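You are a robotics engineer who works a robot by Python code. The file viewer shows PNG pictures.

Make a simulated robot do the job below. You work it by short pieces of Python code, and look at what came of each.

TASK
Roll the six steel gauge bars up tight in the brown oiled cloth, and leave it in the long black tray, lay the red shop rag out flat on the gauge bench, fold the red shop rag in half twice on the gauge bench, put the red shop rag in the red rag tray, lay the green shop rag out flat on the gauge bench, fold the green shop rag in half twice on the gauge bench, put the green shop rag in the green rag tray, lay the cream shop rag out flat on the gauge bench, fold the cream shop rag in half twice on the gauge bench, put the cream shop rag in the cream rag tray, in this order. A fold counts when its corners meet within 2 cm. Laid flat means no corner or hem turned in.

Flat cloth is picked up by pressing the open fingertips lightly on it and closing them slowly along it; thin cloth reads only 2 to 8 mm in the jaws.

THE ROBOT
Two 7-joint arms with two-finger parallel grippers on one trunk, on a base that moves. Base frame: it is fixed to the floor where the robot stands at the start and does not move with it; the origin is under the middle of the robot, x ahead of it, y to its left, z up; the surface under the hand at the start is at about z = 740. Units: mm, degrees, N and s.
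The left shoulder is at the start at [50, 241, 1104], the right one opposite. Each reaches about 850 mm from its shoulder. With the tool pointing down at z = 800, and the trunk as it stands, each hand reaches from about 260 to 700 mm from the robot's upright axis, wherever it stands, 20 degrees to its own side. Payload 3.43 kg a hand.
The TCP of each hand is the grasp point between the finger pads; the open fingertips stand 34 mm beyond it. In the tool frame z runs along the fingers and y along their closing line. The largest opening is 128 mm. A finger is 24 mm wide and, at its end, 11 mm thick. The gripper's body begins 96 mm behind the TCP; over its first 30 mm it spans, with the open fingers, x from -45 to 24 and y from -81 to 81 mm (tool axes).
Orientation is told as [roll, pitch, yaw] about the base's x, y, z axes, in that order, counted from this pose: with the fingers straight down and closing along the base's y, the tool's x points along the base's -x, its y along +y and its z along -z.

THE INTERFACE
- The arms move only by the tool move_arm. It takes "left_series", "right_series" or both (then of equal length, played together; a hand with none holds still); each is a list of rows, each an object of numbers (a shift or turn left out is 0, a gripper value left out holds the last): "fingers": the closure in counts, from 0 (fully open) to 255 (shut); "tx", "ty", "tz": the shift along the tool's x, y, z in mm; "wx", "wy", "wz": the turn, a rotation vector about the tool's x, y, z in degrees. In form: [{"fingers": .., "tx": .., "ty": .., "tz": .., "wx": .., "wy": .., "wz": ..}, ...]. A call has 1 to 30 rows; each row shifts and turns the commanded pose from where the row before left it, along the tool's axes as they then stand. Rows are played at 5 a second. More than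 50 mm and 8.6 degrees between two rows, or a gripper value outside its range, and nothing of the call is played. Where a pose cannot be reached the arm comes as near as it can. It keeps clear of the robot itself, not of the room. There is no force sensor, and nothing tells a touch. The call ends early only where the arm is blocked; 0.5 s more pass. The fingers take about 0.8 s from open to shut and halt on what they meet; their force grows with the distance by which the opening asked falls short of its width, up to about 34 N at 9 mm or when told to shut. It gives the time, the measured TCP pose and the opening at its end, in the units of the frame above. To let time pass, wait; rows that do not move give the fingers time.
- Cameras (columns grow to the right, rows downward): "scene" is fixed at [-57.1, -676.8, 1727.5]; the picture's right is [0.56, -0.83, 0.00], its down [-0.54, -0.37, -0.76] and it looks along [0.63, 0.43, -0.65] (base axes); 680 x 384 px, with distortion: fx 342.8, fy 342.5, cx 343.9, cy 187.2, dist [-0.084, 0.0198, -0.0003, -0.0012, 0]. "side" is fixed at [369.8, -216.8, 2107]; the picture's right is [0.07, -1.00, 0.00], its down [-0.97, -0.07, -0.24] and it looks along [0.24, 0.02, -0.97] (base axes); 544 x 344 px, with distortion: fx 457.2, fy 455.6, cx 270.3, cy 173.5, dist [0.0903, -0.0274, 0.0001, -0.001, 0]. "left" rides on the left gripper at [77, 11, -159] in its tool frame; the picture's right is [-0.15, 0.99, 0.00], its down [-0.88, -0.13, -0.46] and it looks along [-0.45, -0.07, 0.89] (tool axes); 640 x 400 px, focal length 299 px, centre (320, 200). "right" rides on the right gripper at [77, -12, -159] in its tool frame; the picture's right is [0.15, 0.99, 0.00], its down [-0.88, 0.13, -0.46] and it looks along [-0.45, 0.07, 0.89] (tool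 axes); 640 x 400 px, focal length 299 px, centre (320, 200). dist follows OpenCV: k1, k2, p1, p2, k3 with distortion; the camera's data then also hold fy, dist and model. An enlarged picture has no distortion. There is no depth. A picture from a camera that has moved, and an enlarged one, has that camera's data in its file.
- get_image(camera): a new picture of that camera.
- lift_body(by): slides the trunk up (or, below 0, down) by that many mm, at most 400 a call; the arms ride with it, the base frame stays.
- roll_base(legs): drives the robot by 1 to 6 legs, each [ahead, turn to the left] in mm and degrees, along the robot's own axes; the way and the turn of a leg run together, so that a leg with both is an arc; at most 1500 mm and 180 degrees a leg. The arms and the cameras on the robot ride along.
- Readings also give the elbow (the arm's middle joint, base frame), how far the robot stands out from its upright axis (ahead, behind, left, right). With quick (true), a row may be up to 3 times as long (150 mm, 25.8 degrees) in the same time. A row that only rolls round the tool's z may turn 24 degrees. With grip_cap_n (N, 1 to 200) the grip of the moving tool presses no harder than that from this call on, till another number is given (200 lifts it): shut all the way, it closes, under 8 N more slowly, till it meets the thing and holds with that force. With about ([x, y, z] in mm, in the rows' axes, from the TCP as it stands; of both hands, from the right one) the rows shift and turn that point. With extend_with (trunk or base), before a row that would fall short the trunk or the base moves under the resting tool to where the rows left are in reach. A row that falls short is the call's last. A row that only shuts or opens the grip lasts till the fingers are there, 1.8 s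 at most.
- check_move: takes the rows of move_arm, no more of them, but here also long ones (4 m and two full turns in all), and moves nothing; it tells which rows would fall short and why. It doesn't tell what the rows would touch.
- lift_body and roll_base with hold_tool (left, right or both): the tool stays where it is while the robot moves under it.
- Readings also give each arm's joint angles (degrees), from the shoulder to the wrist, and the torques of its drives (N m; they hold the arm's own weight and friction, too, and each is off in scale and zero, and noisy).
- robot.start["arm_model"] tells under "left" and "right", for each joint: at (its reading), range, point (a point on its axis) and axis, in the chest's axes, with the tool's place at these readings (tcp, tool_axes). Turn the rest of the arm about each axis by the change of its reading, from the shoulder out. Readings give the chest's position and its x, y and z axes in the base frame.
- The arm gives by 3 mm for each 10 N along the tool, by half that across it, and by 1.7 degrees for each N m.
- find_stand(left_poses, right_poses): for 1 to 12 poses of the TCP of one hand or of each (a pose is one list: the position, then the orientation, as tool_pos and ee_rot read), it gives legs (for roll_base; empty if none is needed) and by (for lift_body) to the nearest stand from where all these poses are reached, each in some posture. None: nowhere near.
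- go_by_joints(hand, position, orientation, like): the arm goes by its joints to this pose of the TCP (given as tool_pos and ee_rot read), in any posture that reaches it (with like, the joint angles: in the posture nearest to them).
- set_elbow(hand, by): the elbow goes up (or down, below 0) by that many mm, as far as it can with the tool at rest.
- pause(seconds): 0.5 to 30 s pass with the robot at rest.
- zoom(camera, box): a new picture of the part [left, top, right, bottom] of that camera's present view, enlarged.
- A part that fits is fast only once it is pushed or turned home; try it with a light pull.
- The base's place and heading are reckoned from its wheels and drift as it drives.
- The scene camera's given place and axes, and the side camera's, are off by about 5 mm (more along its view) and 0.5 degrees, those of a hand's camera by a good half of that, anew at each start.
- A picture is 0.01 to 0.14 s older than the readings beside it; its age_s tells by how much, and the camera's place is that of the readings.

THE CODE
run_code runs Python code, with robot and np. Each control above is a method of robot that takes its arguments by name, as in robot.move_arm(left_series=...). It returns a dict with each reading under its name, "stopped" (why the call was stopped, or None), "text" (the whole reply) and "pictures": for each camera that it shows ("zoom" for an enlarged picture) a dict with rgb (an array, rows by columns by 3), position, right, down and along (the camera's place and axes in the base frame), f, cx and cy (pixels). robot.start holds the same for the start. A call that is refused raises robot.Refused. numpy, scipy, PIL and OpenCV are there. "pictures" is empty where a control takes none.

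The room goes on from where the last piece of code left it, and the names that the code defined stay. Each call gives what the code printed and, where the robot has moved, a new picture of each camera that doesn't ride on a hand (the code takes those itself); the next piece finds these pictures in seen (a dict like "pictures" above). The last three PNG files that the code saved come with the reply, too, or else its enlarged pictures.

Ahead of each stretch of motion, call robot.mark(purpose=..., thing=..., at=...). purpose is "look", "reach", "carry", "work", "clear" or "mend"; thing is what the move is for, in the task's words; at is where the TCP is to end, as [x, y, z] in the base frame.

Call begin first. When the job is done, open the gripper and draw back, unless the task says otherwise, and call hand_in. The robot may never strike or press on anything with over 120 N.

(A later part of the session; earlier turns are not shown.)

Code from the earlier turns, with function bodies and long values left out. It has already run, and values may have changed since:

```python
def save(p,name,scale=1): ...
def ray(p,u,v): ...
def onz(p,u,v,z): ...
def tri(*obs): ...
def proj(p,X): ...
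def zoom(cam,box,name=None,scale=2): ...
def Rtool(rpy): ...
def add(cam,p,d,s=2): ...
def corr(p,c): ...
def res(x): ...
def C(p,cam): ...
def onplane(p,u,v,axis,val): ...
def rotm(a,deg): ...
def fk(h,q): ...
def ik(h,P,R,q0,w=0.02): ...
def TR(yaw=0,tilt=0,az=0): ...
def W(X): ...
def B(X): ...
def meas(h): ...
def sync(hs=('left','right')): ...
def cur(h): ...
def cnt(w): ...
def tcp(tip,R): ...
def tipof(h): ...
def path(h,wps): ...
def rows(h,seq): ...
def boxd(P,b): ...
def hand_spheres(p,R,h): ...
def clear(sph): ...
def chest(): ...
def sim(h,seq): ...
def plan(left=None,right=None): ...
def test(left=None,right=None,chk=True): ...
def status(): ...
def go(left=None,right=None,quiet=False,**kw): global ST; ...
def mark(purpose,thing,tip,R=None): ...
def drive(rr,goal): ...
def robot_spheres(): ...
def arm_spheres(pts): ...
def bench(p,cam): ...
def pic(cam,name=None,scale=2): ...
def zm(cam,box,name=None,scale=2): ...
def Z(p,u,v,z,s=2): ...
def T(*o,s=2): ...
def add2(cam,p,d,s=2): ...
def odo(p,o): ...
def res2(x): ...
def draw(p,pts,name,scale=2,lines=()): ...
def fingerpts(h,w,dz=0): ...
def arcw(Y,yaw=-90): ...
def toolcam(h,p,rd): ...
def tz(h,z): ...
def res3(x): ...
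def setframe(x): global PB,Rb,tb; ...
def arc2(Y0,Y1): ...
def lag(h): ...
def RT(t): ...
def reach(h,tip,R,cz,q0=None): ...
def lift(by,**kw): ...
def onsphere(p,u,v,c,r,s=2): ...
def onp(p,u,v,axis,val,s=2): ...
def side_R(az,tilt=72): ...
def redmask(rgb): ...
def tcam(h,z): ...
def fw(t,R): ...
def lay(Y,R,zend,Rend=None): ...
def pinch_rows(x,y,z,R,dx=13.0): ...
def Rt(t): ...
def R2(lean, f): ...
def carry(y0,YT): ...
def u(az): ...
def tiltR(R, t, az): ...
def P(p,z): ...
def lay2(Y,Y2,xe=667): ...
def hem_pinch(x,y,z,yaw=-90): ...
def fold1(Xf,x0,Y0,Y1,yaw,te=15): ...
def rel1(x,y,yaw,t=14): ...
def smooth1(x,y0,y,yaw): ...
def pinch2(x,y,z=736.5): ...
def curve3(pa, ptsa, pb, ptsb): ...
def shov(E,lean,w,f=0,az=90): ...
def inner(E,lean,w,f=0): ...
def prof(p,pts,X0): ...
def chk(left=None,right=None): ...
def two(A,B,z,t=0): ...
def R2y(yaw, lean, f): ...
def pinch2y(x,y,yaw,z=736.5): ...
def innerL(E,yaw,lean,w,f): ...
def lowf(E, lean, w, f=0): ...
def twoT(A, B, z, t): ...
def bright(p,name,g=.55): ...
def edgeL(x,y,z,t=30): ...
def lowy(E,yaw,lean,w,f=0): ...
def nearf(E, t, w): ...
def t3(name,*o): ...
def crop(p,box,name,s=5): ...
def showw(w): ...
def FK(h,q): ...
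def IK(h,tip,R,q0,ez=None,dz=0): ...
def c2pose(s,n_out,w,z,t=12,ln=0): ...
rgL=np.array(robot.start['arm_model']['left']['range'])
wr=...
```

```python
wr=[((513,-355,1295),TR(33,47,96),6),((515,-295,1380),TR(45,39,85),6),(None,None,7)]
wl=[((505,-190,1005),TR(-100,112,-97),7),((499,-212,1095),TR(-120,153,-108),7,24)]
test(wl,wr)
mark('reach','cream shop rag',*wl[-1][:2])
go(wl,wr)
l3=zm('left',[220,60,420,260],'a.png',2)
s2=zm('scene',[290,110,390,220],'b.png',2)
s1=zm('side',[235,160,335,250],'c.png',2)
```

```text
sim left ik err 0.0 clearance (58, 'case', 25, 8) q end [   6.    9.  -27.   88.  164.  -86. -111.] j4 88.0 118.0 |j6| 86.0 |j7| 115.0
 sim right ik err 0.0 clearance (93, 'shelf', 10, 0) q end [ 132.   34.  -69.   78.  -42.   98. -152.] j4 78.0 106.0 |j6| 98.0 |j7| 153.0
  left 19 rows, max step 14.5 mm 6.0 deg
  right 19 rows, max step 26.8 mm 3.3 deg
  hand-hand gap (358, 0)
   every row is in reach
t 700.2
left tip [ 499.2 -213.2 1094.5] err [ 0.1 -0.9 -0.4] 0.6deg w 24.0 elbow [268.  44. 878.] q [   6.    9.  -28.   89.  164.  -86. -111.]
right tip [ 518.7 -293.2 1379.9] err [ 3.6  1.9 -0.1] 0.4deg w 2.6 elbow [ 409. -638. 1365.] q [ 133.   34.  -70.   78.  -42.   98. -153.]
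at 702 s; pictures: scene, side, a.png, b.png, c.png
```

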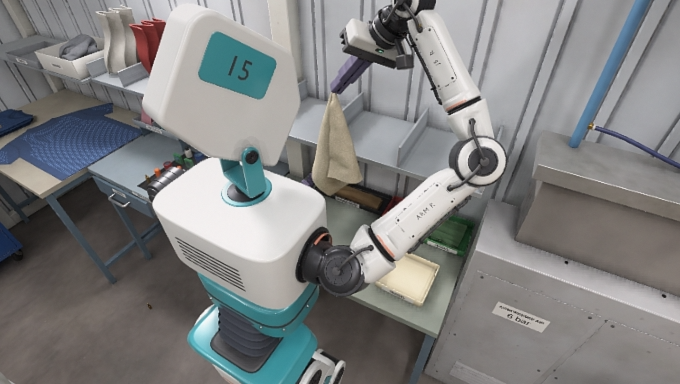

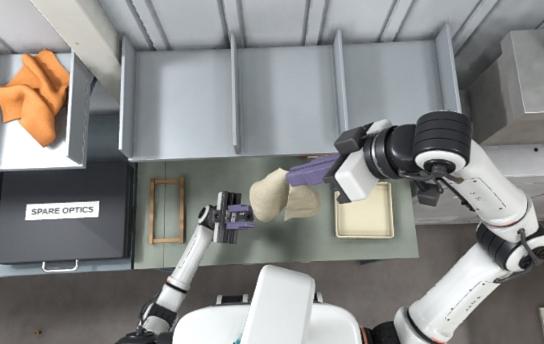

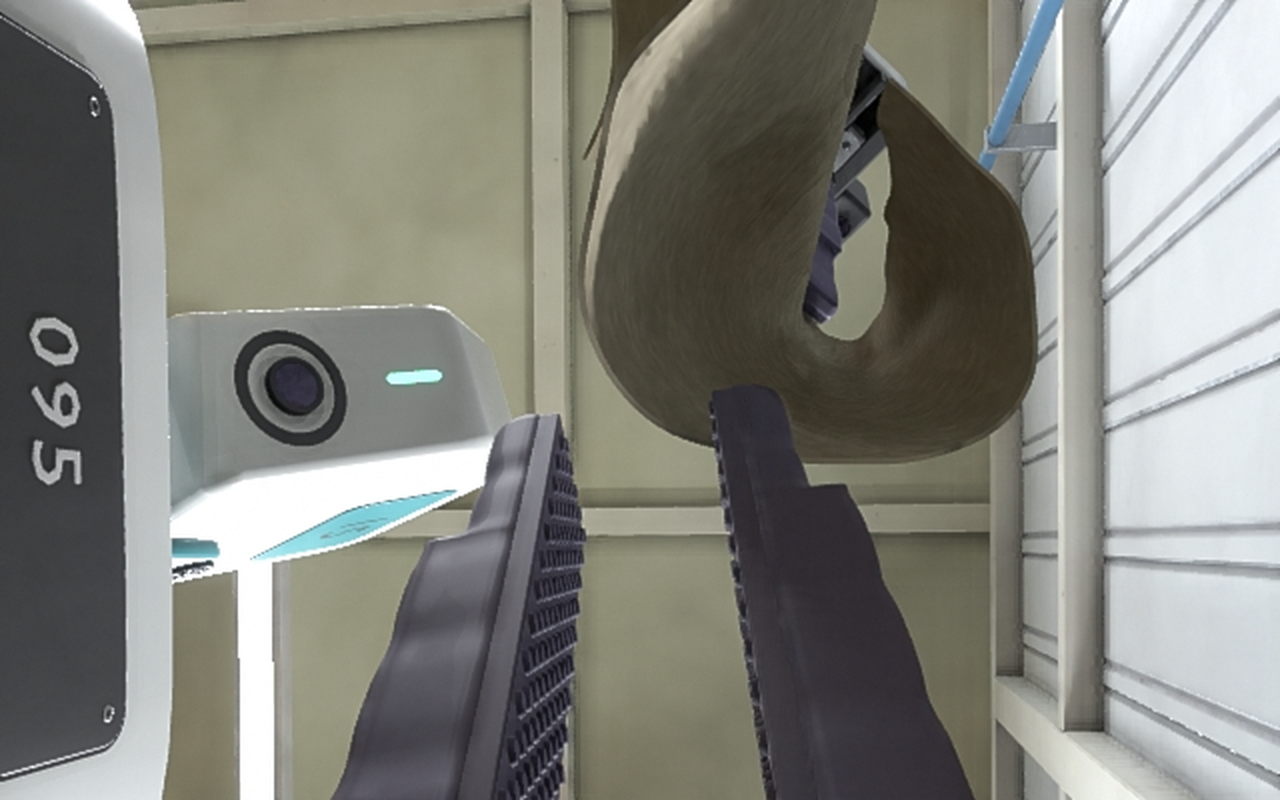

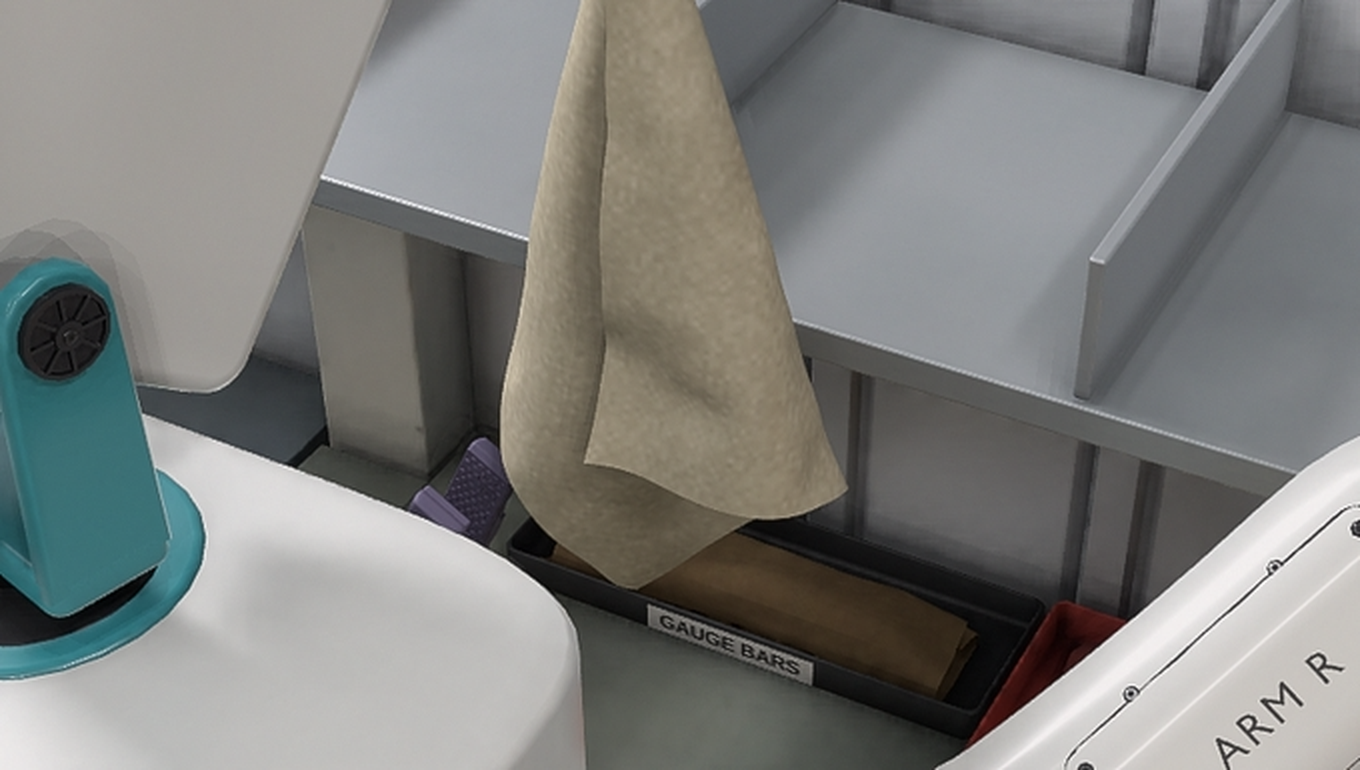

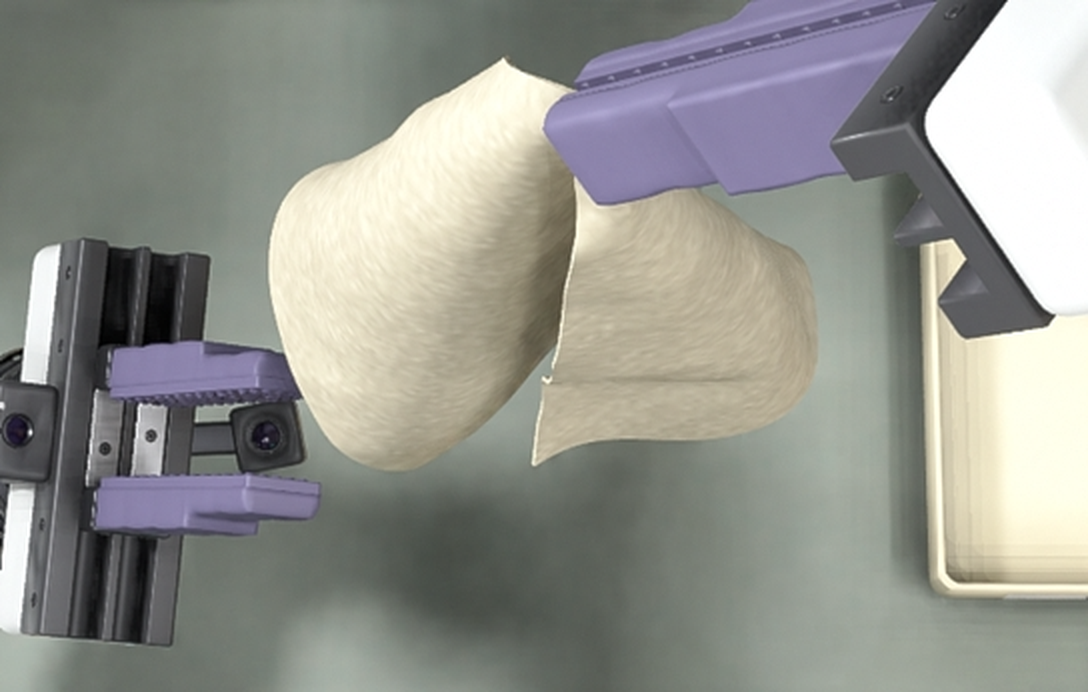

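```python
l4=zm('left',[250,0,420,170],'a.png',2)
s3=zm('scene',[308,150,365,200],'b.png',2)
s4=zm('side',[252,185,322,232],'c.png',2)
C3=t3('C3',(s2,584,461),(s1,533,465),(l3,585,158))
print('lower');curve3(s2,[(610,465),(640,476),(680,495),(720,512),(770,520),(845,490)],s1,[(533,465),(560,450),(600,441),(660,438),(730,438),(780,420),(810,385),(818,330)])
print('upper');curve3(s2,[(592,425),(600,380),(605,335),(602,280)],s1,[(533,465),(538,420),(543,380),(553,372),(562,310),(575,240)])
print('roll');curve3(l3,[(600,120),(585,220),(585,300),(610,380),(660,425),(720,450)],s2,[(505,400),(502,450),(515,495),(545,530),(590,565),(635,590),(690,555),(750,522)])
```

```text
C3 [ 478.8 -283.6 1149.4] [0.7 1.2 1.6]
lower
(610, 465) [ 484.6 -292.7 1146.9] [0. 0.]
(640, 476) [ 486.8 -304.7 1144.4] [0.1 0.1]
(680, 495) [ 487.3 -322.1 1141.3] [0.1 0.1]
(720, 512) [ 487.  -339.6 1139.8] [0. 0.]
(770, 520) [ 494.9 -356.9 1136.8] [0.1 0.1]
(845, 490) [ 520.3 -370.9 1137.2] [5.2 5.2]
upper
(592, 425) [ 485.9 -284.3 1162.5] [0. 0.]
(600, 380) [ 491.8 -285.2 1180.5] [0. 0.]
(605, 335) [ 495.6 -285.9 1199.4] [0. 0.]
(602, 280) [ 492.7 -287.3 1226.6] [0. 0.]
roll
(600, 120) [ 492.8 -268.5 1085.9] [0.2 0.2]
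(585, 220) [ 487.  -256.4 1101.1] [0.1 0.1]
(585, 300) [ 481.9 -247.2 1125.7] [0. 0.]
(610, 380) [ 488.5 -235.  1129.6] [4.1 4.1]
(660, 425) [ 501.1 -225.1 1116.8] [5. 5.]
(720, 450) [ 512.8 -218.4 1106.2] [3.8 3.8]
at 703 s; pictures: a.png, b.png, c.png
```

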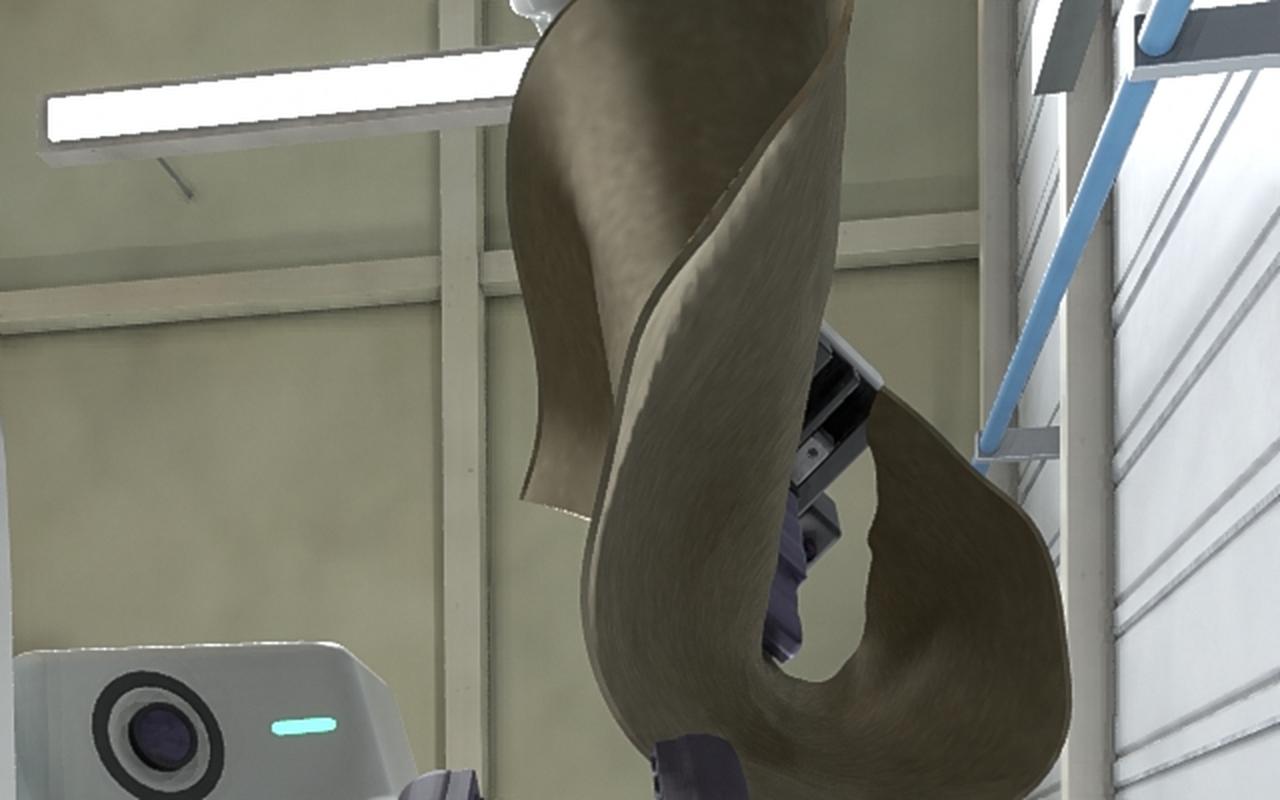

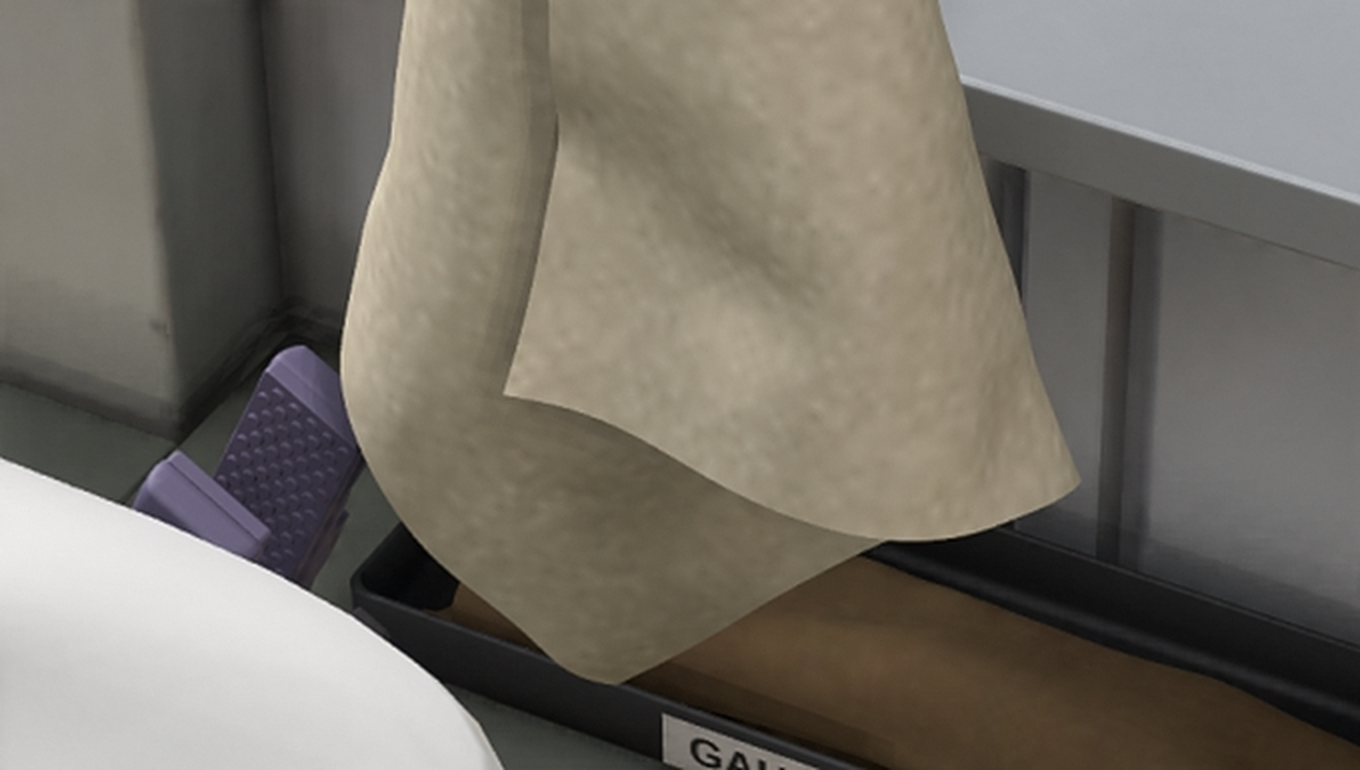

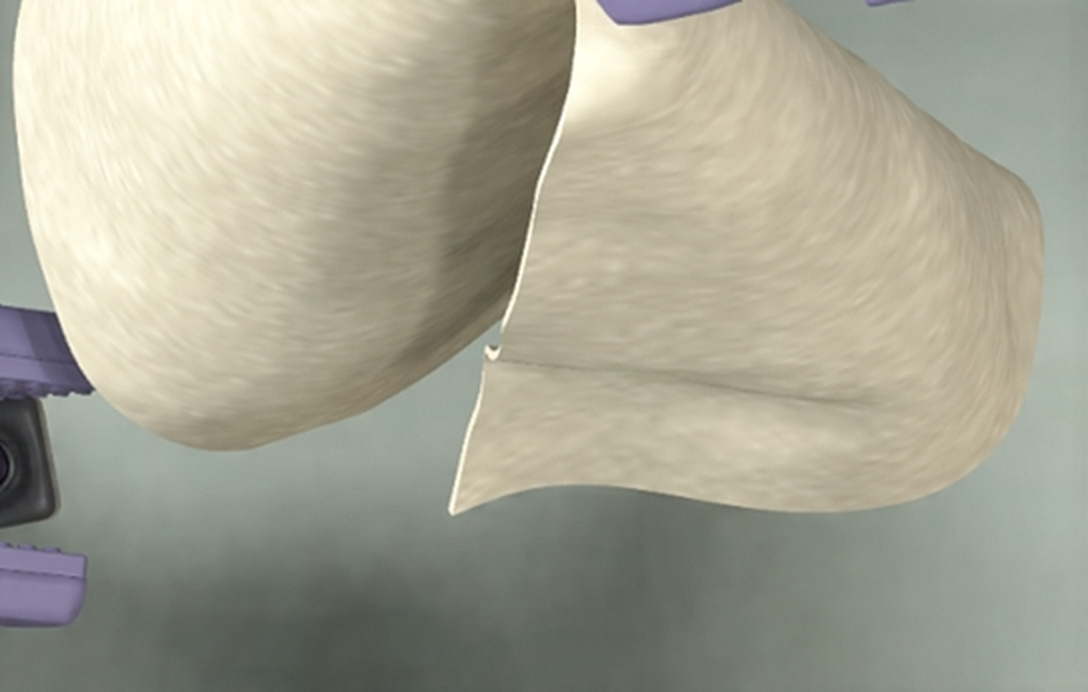

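```python
def RG(az,pitch,roll): # left: fingers toward az, tipped up by pitch, rolled so the upper edge goes to the far side
    R=TR(az,90+pitch,az);return rotm(R[:,2],-roll)@R
print(RG(-85,25,20).round(2))
wr=[(None,None,1),((515,-295,1380),TR(15,39,55),8),(None,None,7)]
wl=[((478,-205,1095),RG(-100,48,8),4),((477,-208,1122),RG(-86,24,18),5,18)]
test(wl,wr)
```

```text
[[-0.3  0.9  0.1]
 [-0.4 -0.1 -0.9]
 [-0.8 -0.3  0.4]]
 sim left ik err 0.0 clearance (79, 'bench', 29, 0) q end [ -3.  49. -20. 130. 158. -43. -82.] j4 93.0 130.0 |j6| 83.0 |j7| 107.0
 sim right ik err 0.0 clearance (228, 'd4', 19, 0) q end [ 144.   37.  -76.   90.  -50.   91. -121.] j4 78.0 90.0 |j6| 98.0 |j7| 153.0
  left 16 rows, max step 10.1 mm 5.3 deg
  right 16 rows, max step 1.4 mm 3.7 deg
  hand-hand gap (358, 0)
   every row is in reach
at 703 s; pictures: scene, side
```

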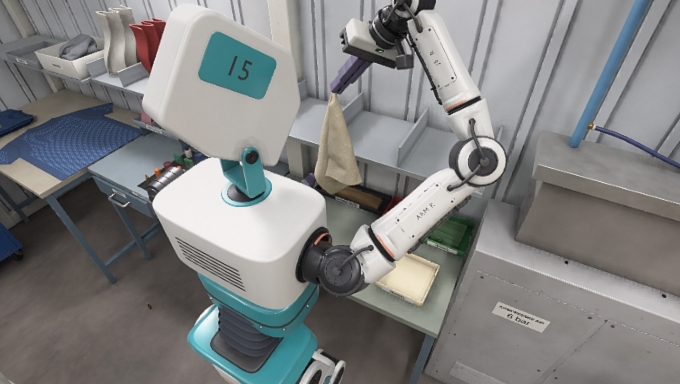

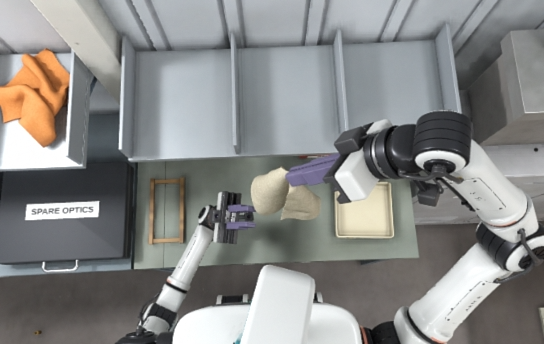

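```python
mark('reach','cream shop rag',*wl[-1][:2])
go(wl,wr)
l4=zm('left',[230,90,410,250],'a.png',2)
s3=zm('scene',[300,145,370,205],'b.png',2)
s4=zm('side',[240,180,320,235],'c.png',2)
```

```text
t 706.5
left tip [ 476.7 -209.9 1123.5] err [-0.4 -1.8  1.7] 0.3deg w 18.1 elbow [202. 154. 910.] q [ -8.  30.  -7. 130. 134. -54. -60.]
right tip [ 518.1 -292.3 1381.8] err [3.3 2.9 1.9] 0.4deg w 2.6 elbow [ 365. -651. 1393.] q [ 144.   36.  -76.   89.  -50.   92. -121.]
at 707 s; pictures: scene, side, a.png, b.png, c.png
```

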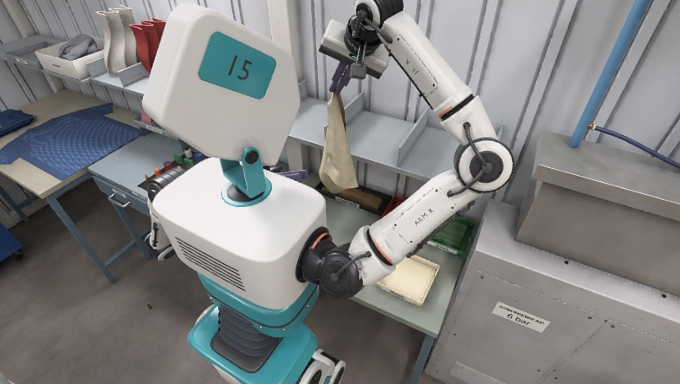

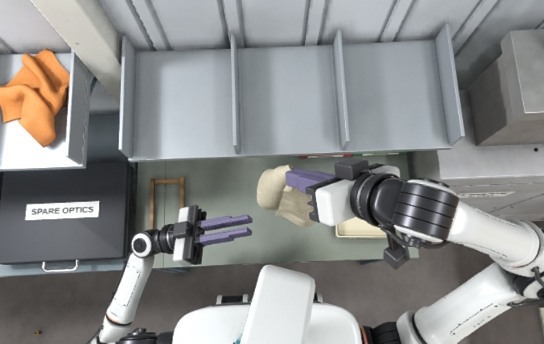

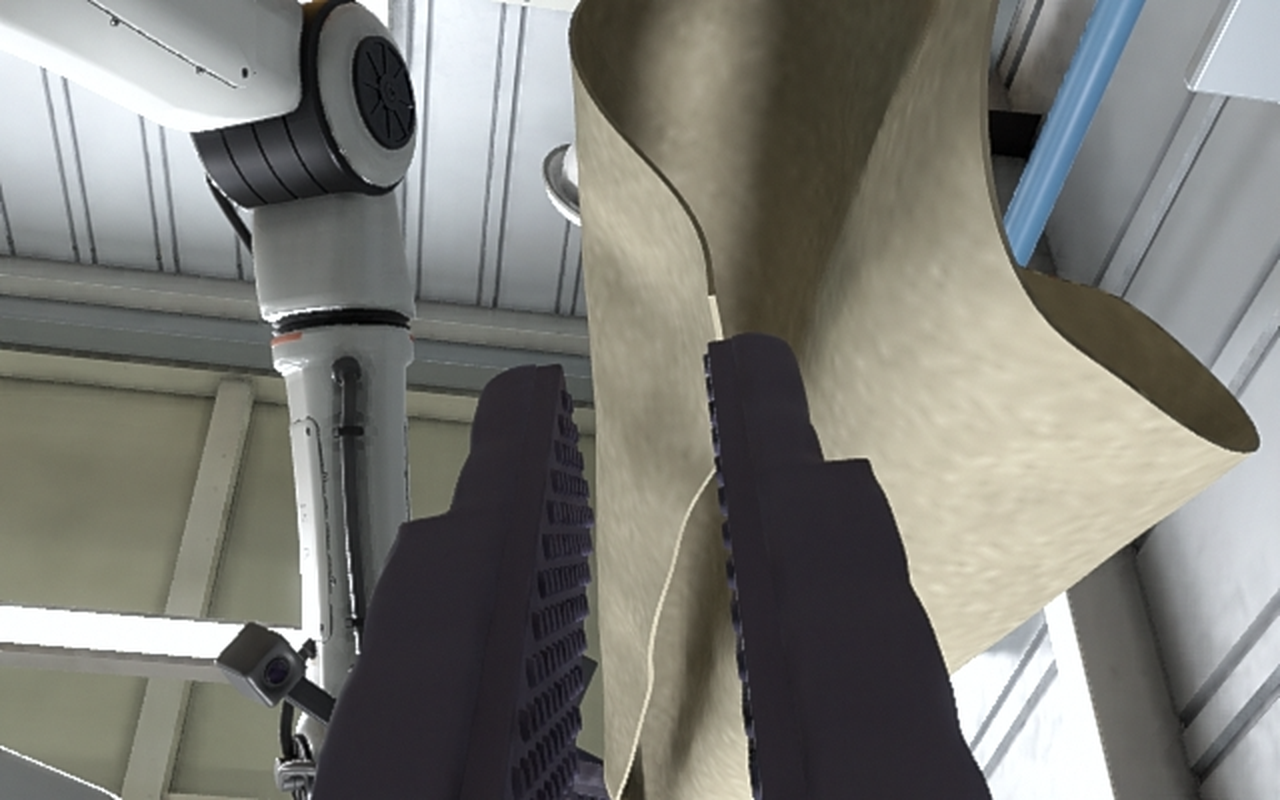

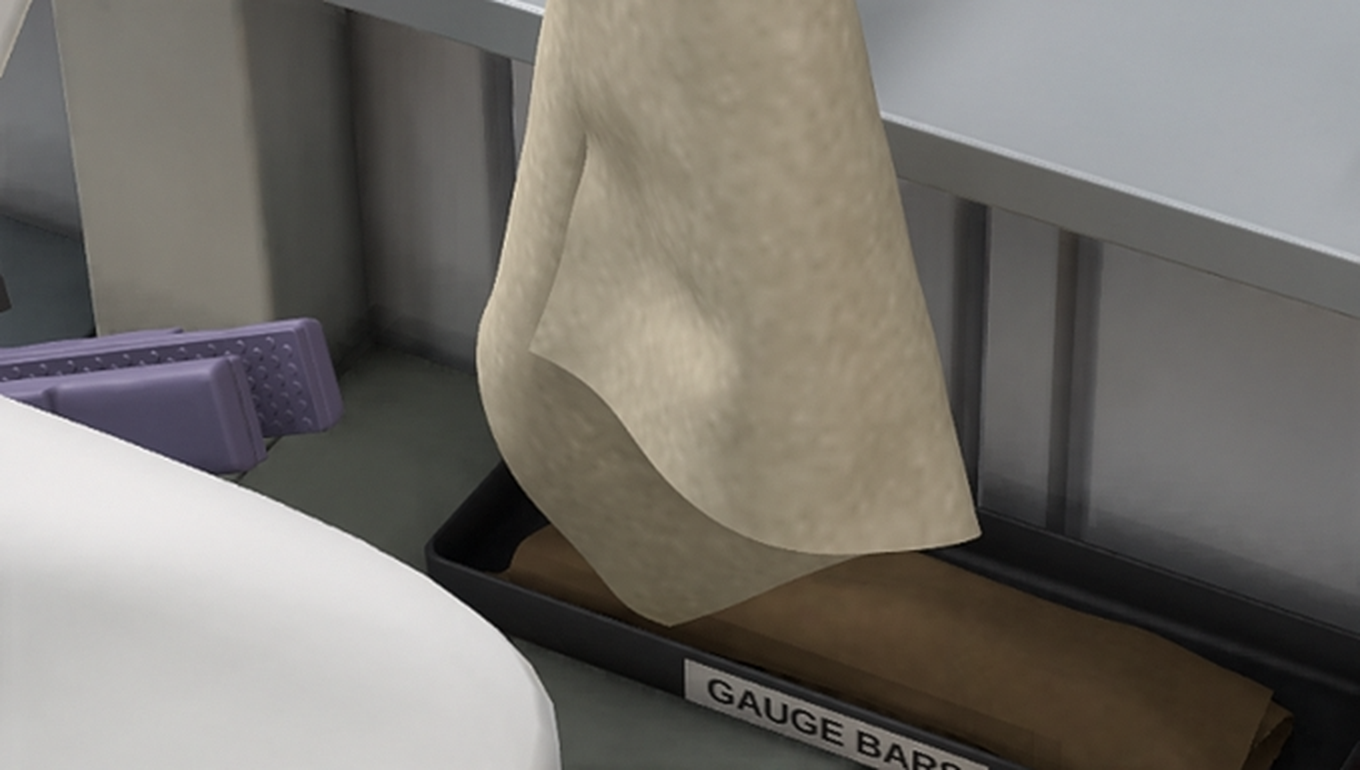

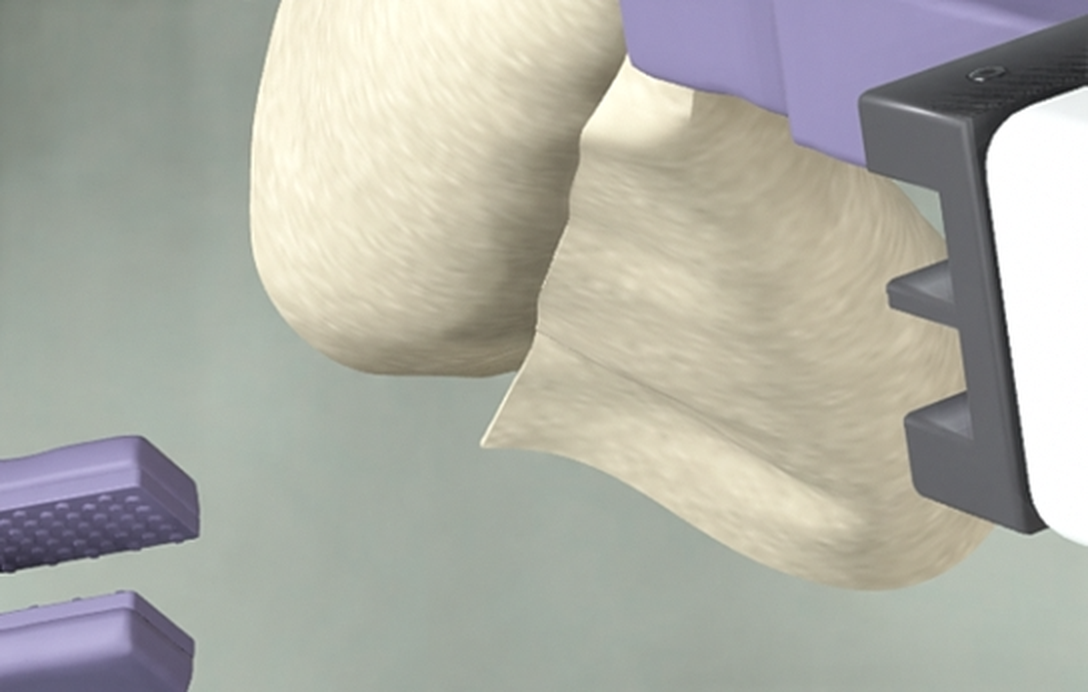

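```python
C3=t3('C3',(l4,711,296),(s3,530,348),(s4,482,444))
print('lower');curve3(s3,[(560,364),(595,388),(625,422),(660,472)],s4,[(482,444),(520,448),(570,458),(620,481),(690,527),(760,568),(830,588)])
print('upper');curve3(s3,[(545,310),(560,260),(575,205),(587,150)],s4,[(482,444),(505,400),(525,365),(537,330),(542,280),(570,215)])
print('roll');curve3(l4,[(990,150),(1000,220),(1030,295),(1100,360),(1200,435)],s4,[(560,370),(500,376),(430,375),(370,373),(320,350),(275,305),(252,240),(255,130),(275,10)])
import time;time.sleep(2)
l5=zm('left',[230,90,410,250],'a.png',2)
s5=zm('side',[240,180,320,235],'c.png',2)
s6=zm('scene',[300,145,370,205],'b.png',2)
```

```text
C3 [ 492.6 -266.3 1146. ] [0.1 0.5 0.5]
lower
(560, 364) [ 490.6 -275.5 1146.7] [0. 0.]
(595, 388) [ 486.2 -286.7 1147.5] [0. 0.]
(625, 422) [ 477.4 -299.2 1149.4] [0. 0.]
(660, 472) [ 469.6 -311.9 1146.5] [0. 0.]
upper
(545, 310) [ 496.3 -268.8 1154.8] [0. 0.]
(560, 260) [ 499.1 -271.4 1167.3] [0. 0.]
(575, 205) [ 502.1 -273.9 1180.6] [0. 0.]
(587, 150) [ 505.3 -275.4 1193.1] [0. 0.]
roll
(990, 150) [ 519.5 -237.7 1090. ] [0. 0.]
(1000, 220) [ 523.1 -233.3 1098. ] [0. 0.]
(1030, 295) [ 529.7 -228.7 1106.6] [0.1 0.1]
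(1100, 360) [ 543.6 -227.1 1116. ] [0. 0.]
(1200, 435) [ 568.5 -231.6 1133.5] [0.1 0.1]
at 707 s; pictures: a.png, c.png, b.png
```

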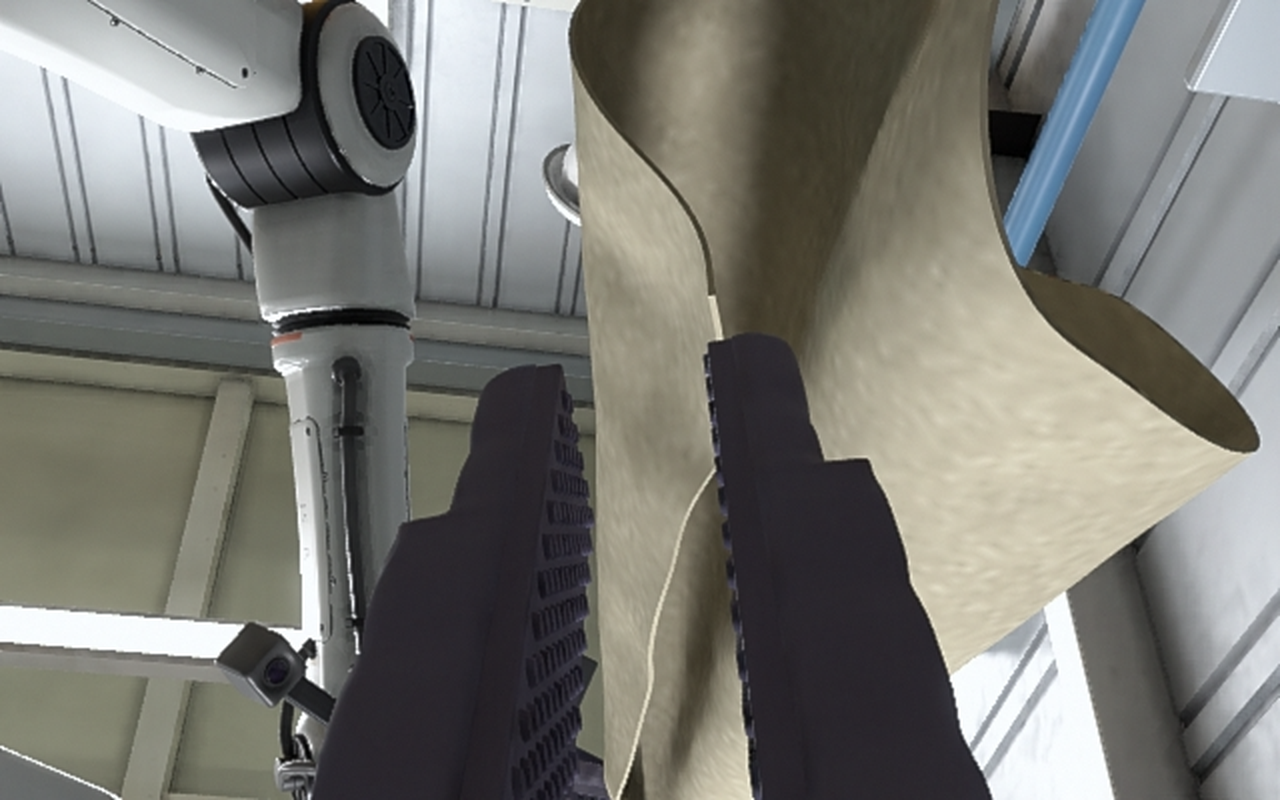

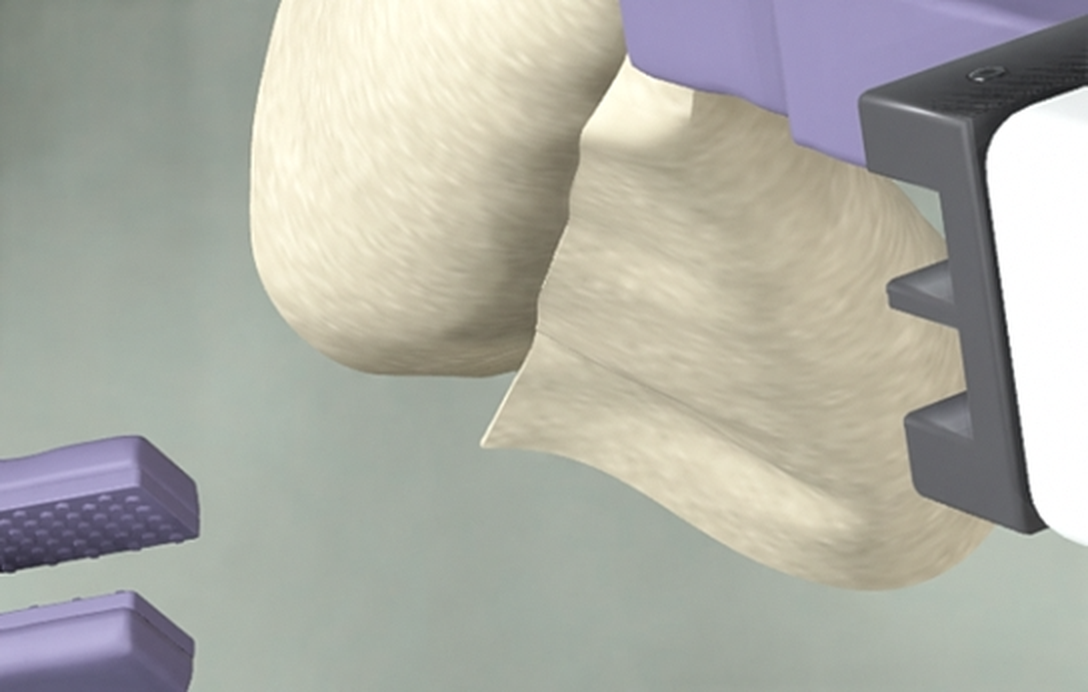

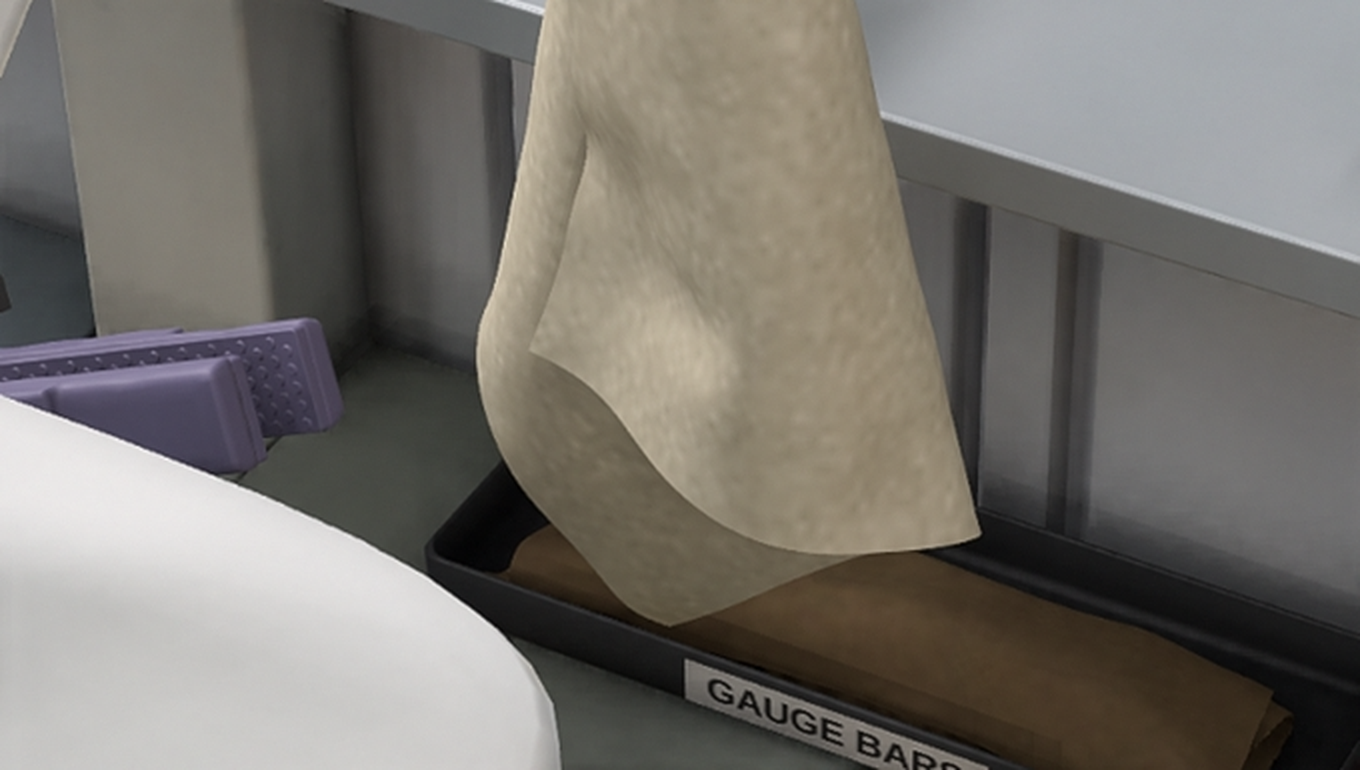

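```python
RGc=RG(-94,9,17);g=C3+19*RGc[:,2]-10*RGc[:,0]-1.5*RGc[:,1]-np.array([-0.4,-1.5,1.5])
for p in [(492.6,-266.3,1146),(486.2,-286.7,1147.5),(499.1,-271.4,1167.3),(496.3,-268.8,1154.8)]: print((RGc.T@(np.array(p)-g-np.array([-0.4,-1.5,1.5]))).round(1))
wl=[(g-34*RGc[:,2],RGc,3),(g,RGc,4)]
test(wl)
mark('reach','cream shop rag',g,RGc)
go(wl)
l5=zm('left',[250,110,400,240],'a.png',2)
s5=zm('side',[250,185,310,230],'c.png',2)
s6=zm('scene',[305,150,355,195],'b.png',2)
```

```text
[ 10.    1.5 -19. ]
[13.2 -2.8  1.8]
[-11.4   2.1 -11.1]
[  0.9   2.7 -15.4]
 sim left ik err 0.0 clearance (48, 'shelf', 11, 2) q end [ 24.  36. -26. 129. 119. -46. -33.] j4 128.0 130.0 |j6| 52.0 |j7| 53.0
  left 7 rows, max step 23.7 mm 5.6 deg
  hand-hand gap (357, 6)
   every row is in reach
t 708.2
left tip [ 494.7 -284.1 1157.6] err [ 1.3 -2.   0.5] 0.6deg w 18.1 elbow [346. 178. 958.] q [ 25.  37. -27. 129. 120. -45. -32.]
right tip [ 518.1 -292.3 1381.8] err [3.3 2.9 1.9] 0.4deg w 2.6 elbow [ 367. -652. 1396.] q [ 144.   36.  -76.   90.  -50.   92. -121.]
at 710 s; pictures: scene, side, a.png, c.png, b.png
```

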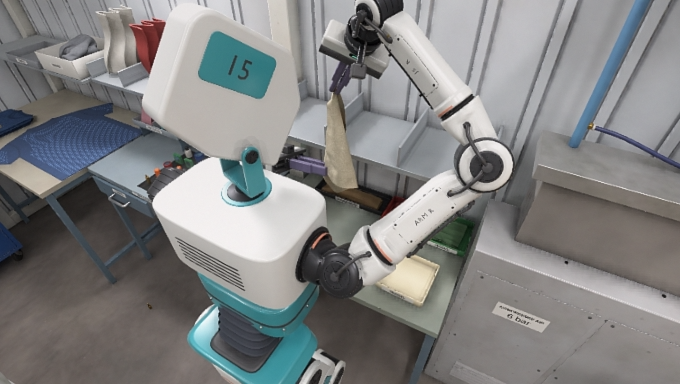

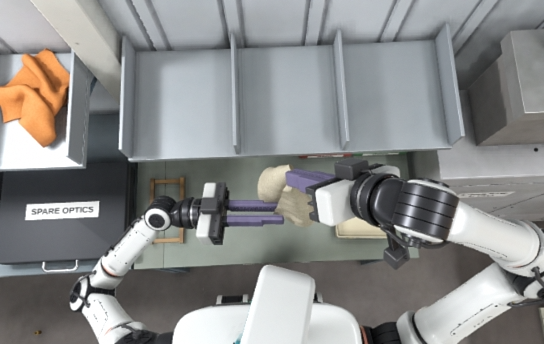

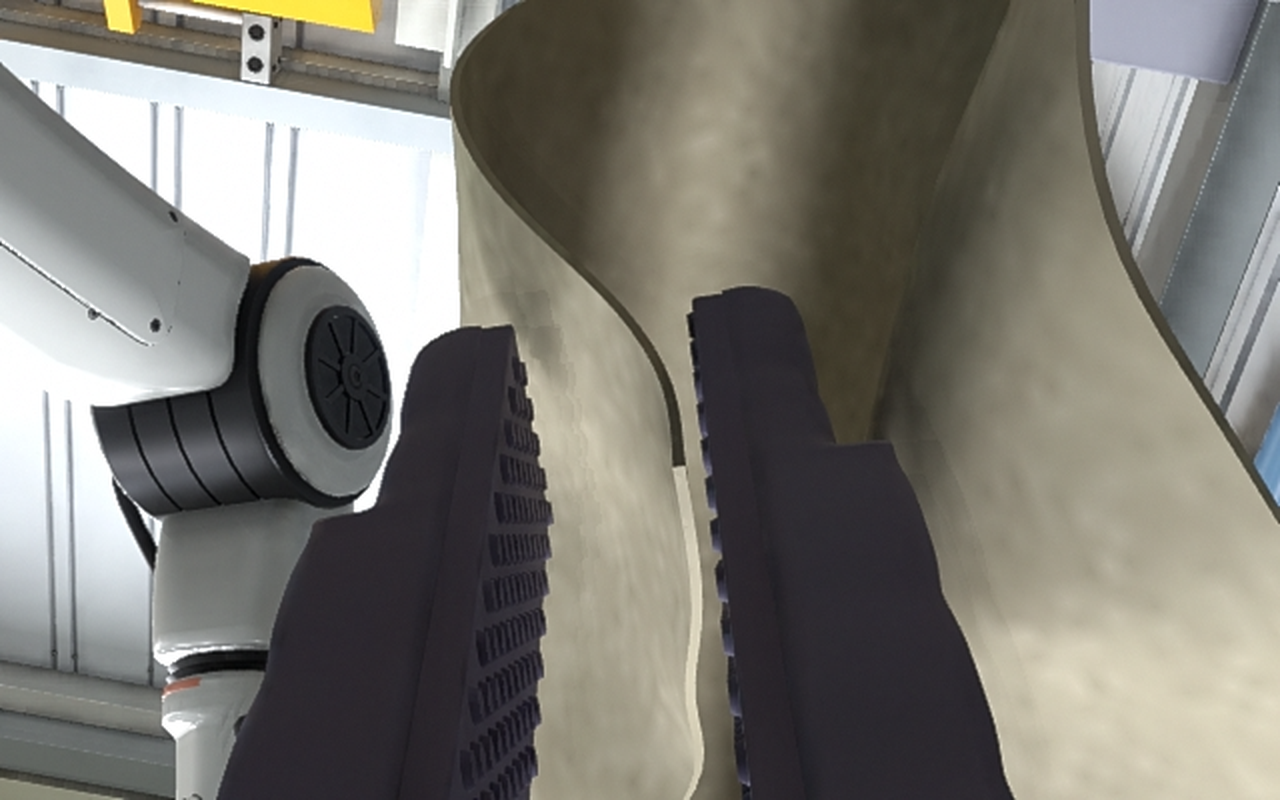

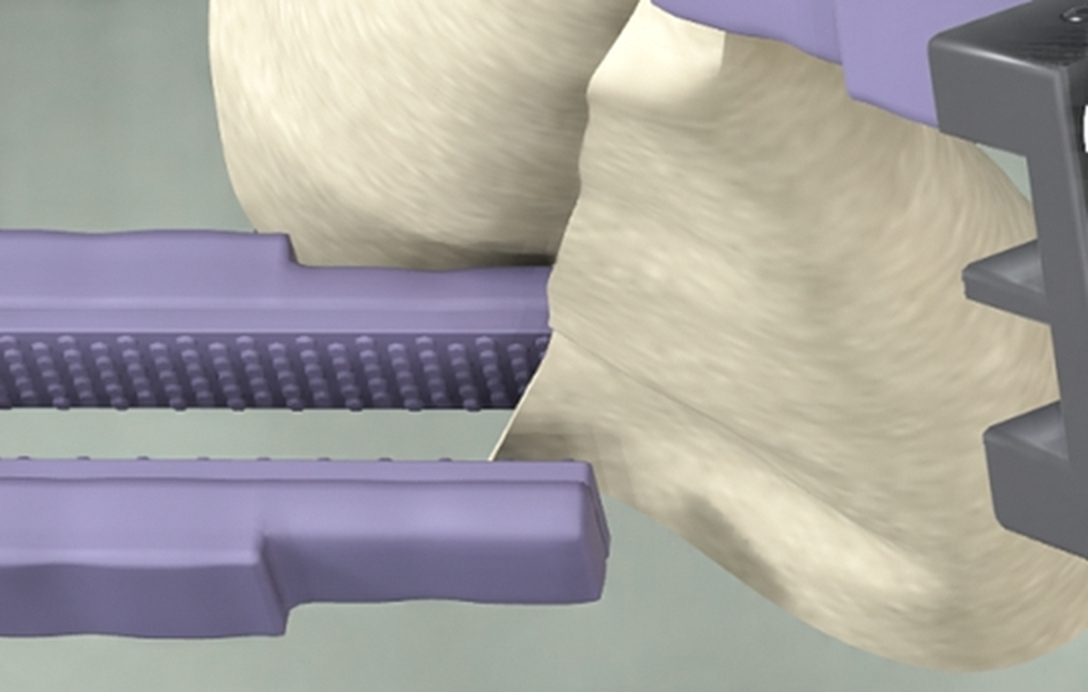

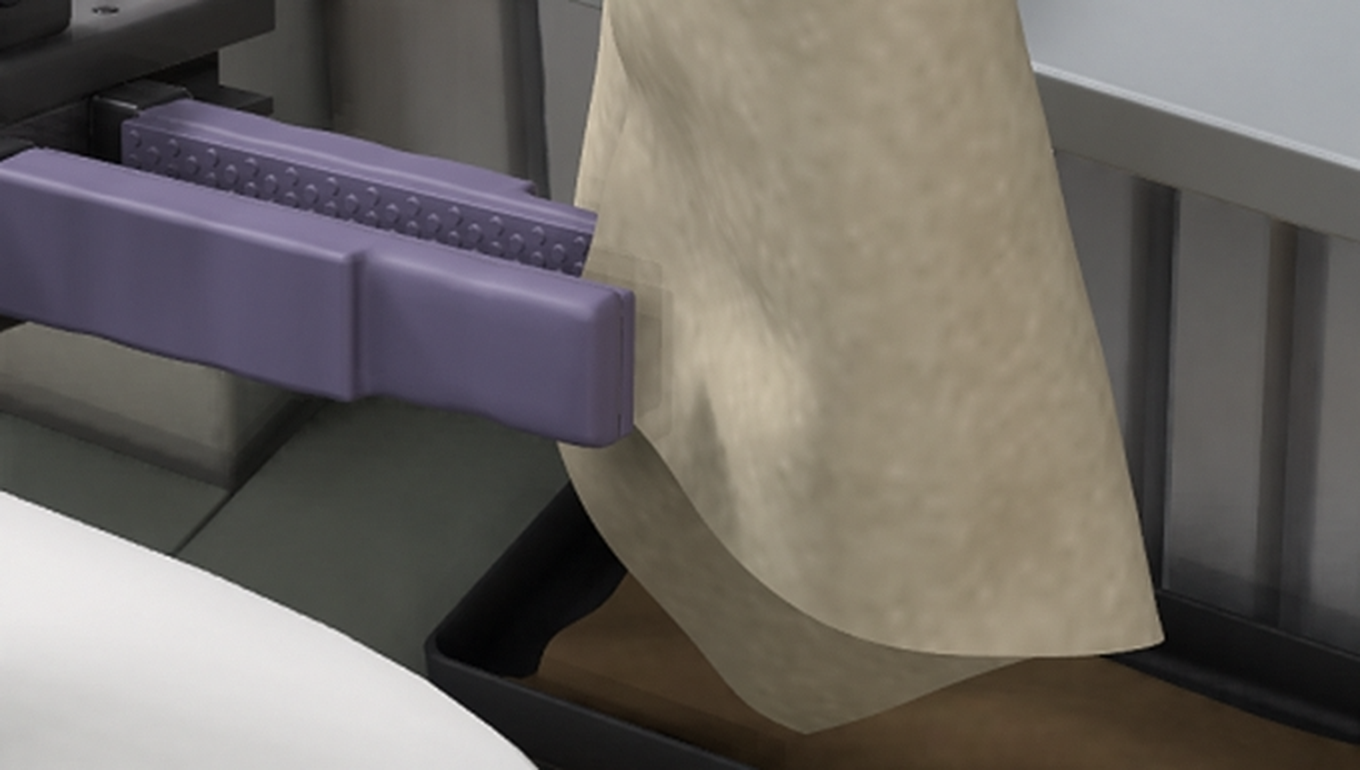

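```python
wl=[(g+2*RGc[:,1],RGc,3,[12,5,0]),(None,None,2)]
mark('work','cream shop rag',g,RGc)
go(wl)
wl=[((491,-222,1135),RG(-92,-22,10),5),((485,-160,1100),TR(-90,36,-88),5),((475,-122,1062),TR(-90,10,-50),5),((460,-117,1035),TR(-90,5,-20),2),(None,None,3)]
wr=[((503,-312,1300),TR(-18,30,55),5),((490,-325,1195),TR(-52,19,50),5),((476,-317,1085),TR(-82,9,30),5),((458,-315,1035),TR(-90,5,20),2)]
test(wl,wr)
S,n=plan(wl,wr);print([round(np.linalg.norm((a[0]+34*a[1][:,2])-(b[0]+34*b[1][:,2]))) for a,b in zip(S['left'],S['right'])])
```

```text
t 711.5
left tip [ 496.3 -284.2 1157.6] err [ 1.1 -1.9  1.1] 0.6deg w 2.0 elbow [350. 175. 959.] q [ 26.  36. -27. 128. 120. -45. -32.]
right tip [ 518.1 -292.3 1381.8] err [3.3 2.9 1.9] 0.4deg w 2.6 elbow [ 367. -652. 1396.] q [ 144.   36.  -76.   90.  -50.   92. -121.]
 sim left ik err 0.0 clearance (53, 'shelf', 11, 0) q end [  88.   35.  -58.  135.  105. -112.   12.] j4 129.0 135.0 |j6| 112.0 |j7| 29.0
 sim right ik err 0.0 clearance (119, 'shelf', 11, 16) q end [ 144.   26. -113.  129.  -53.   65.   -4.] j4 92.0 129.0 |j6| 91.0 |j7| 114.0
  left 20 rows, max step 17.7 mm 6.7 deg
  right 20 rows, max step 30.2 mm 7.1 deg
  hand-hand gap (56, 16)
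   every row is in reach
[218, 209, 200, 193, 188, 185, 185, 186, 189, 190, 192, 193, 194, 195, 196, 197, 198, 198, 198, 198]
at 713 s; pictures: scene, side
```

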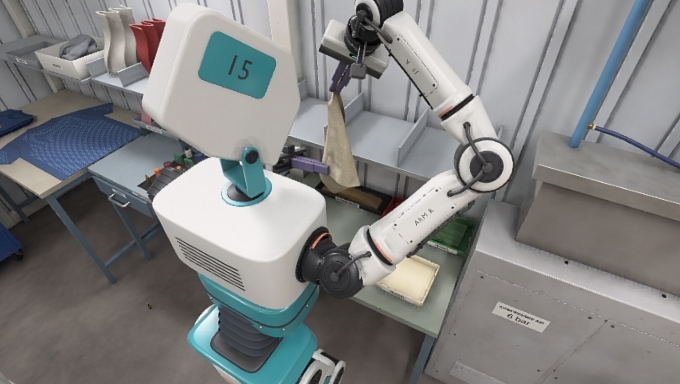

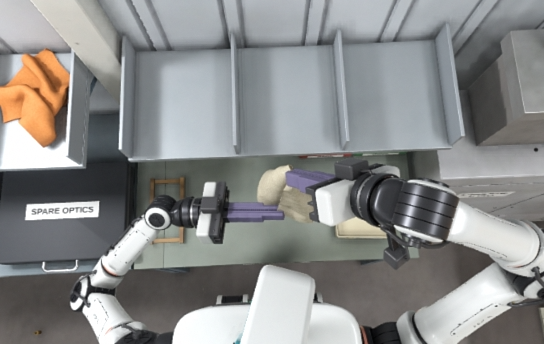

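```python
mark('carry','cream shop rag',*wl[-2][:2])
go(wl,wr)
l5=pic('left','a.png');r5=pic('right','b.png')
s5=zm('side',[195,170,345,270],'c.png',2)
```

```text
t 716.6
left tip [ 460.1 -118.5 1036.7] err [ 0.1 -1.8  1.7] 0.5deg w 2.0 elbow [ 466.  180. 1240.] q [ 102.   39.  -72.  134.  110. -101.    9.]
right tip [ 459.3 -313.2 1038. ] err [1.3 1.9 3. ] 0.2deg w 2.6 elbow [ 388. -597. 1413.] q [ 145.   25. -114.  128.  -51.   65.   -5.]
at 718 s; pictures: scene, side, a.png, b.png, c.png
```

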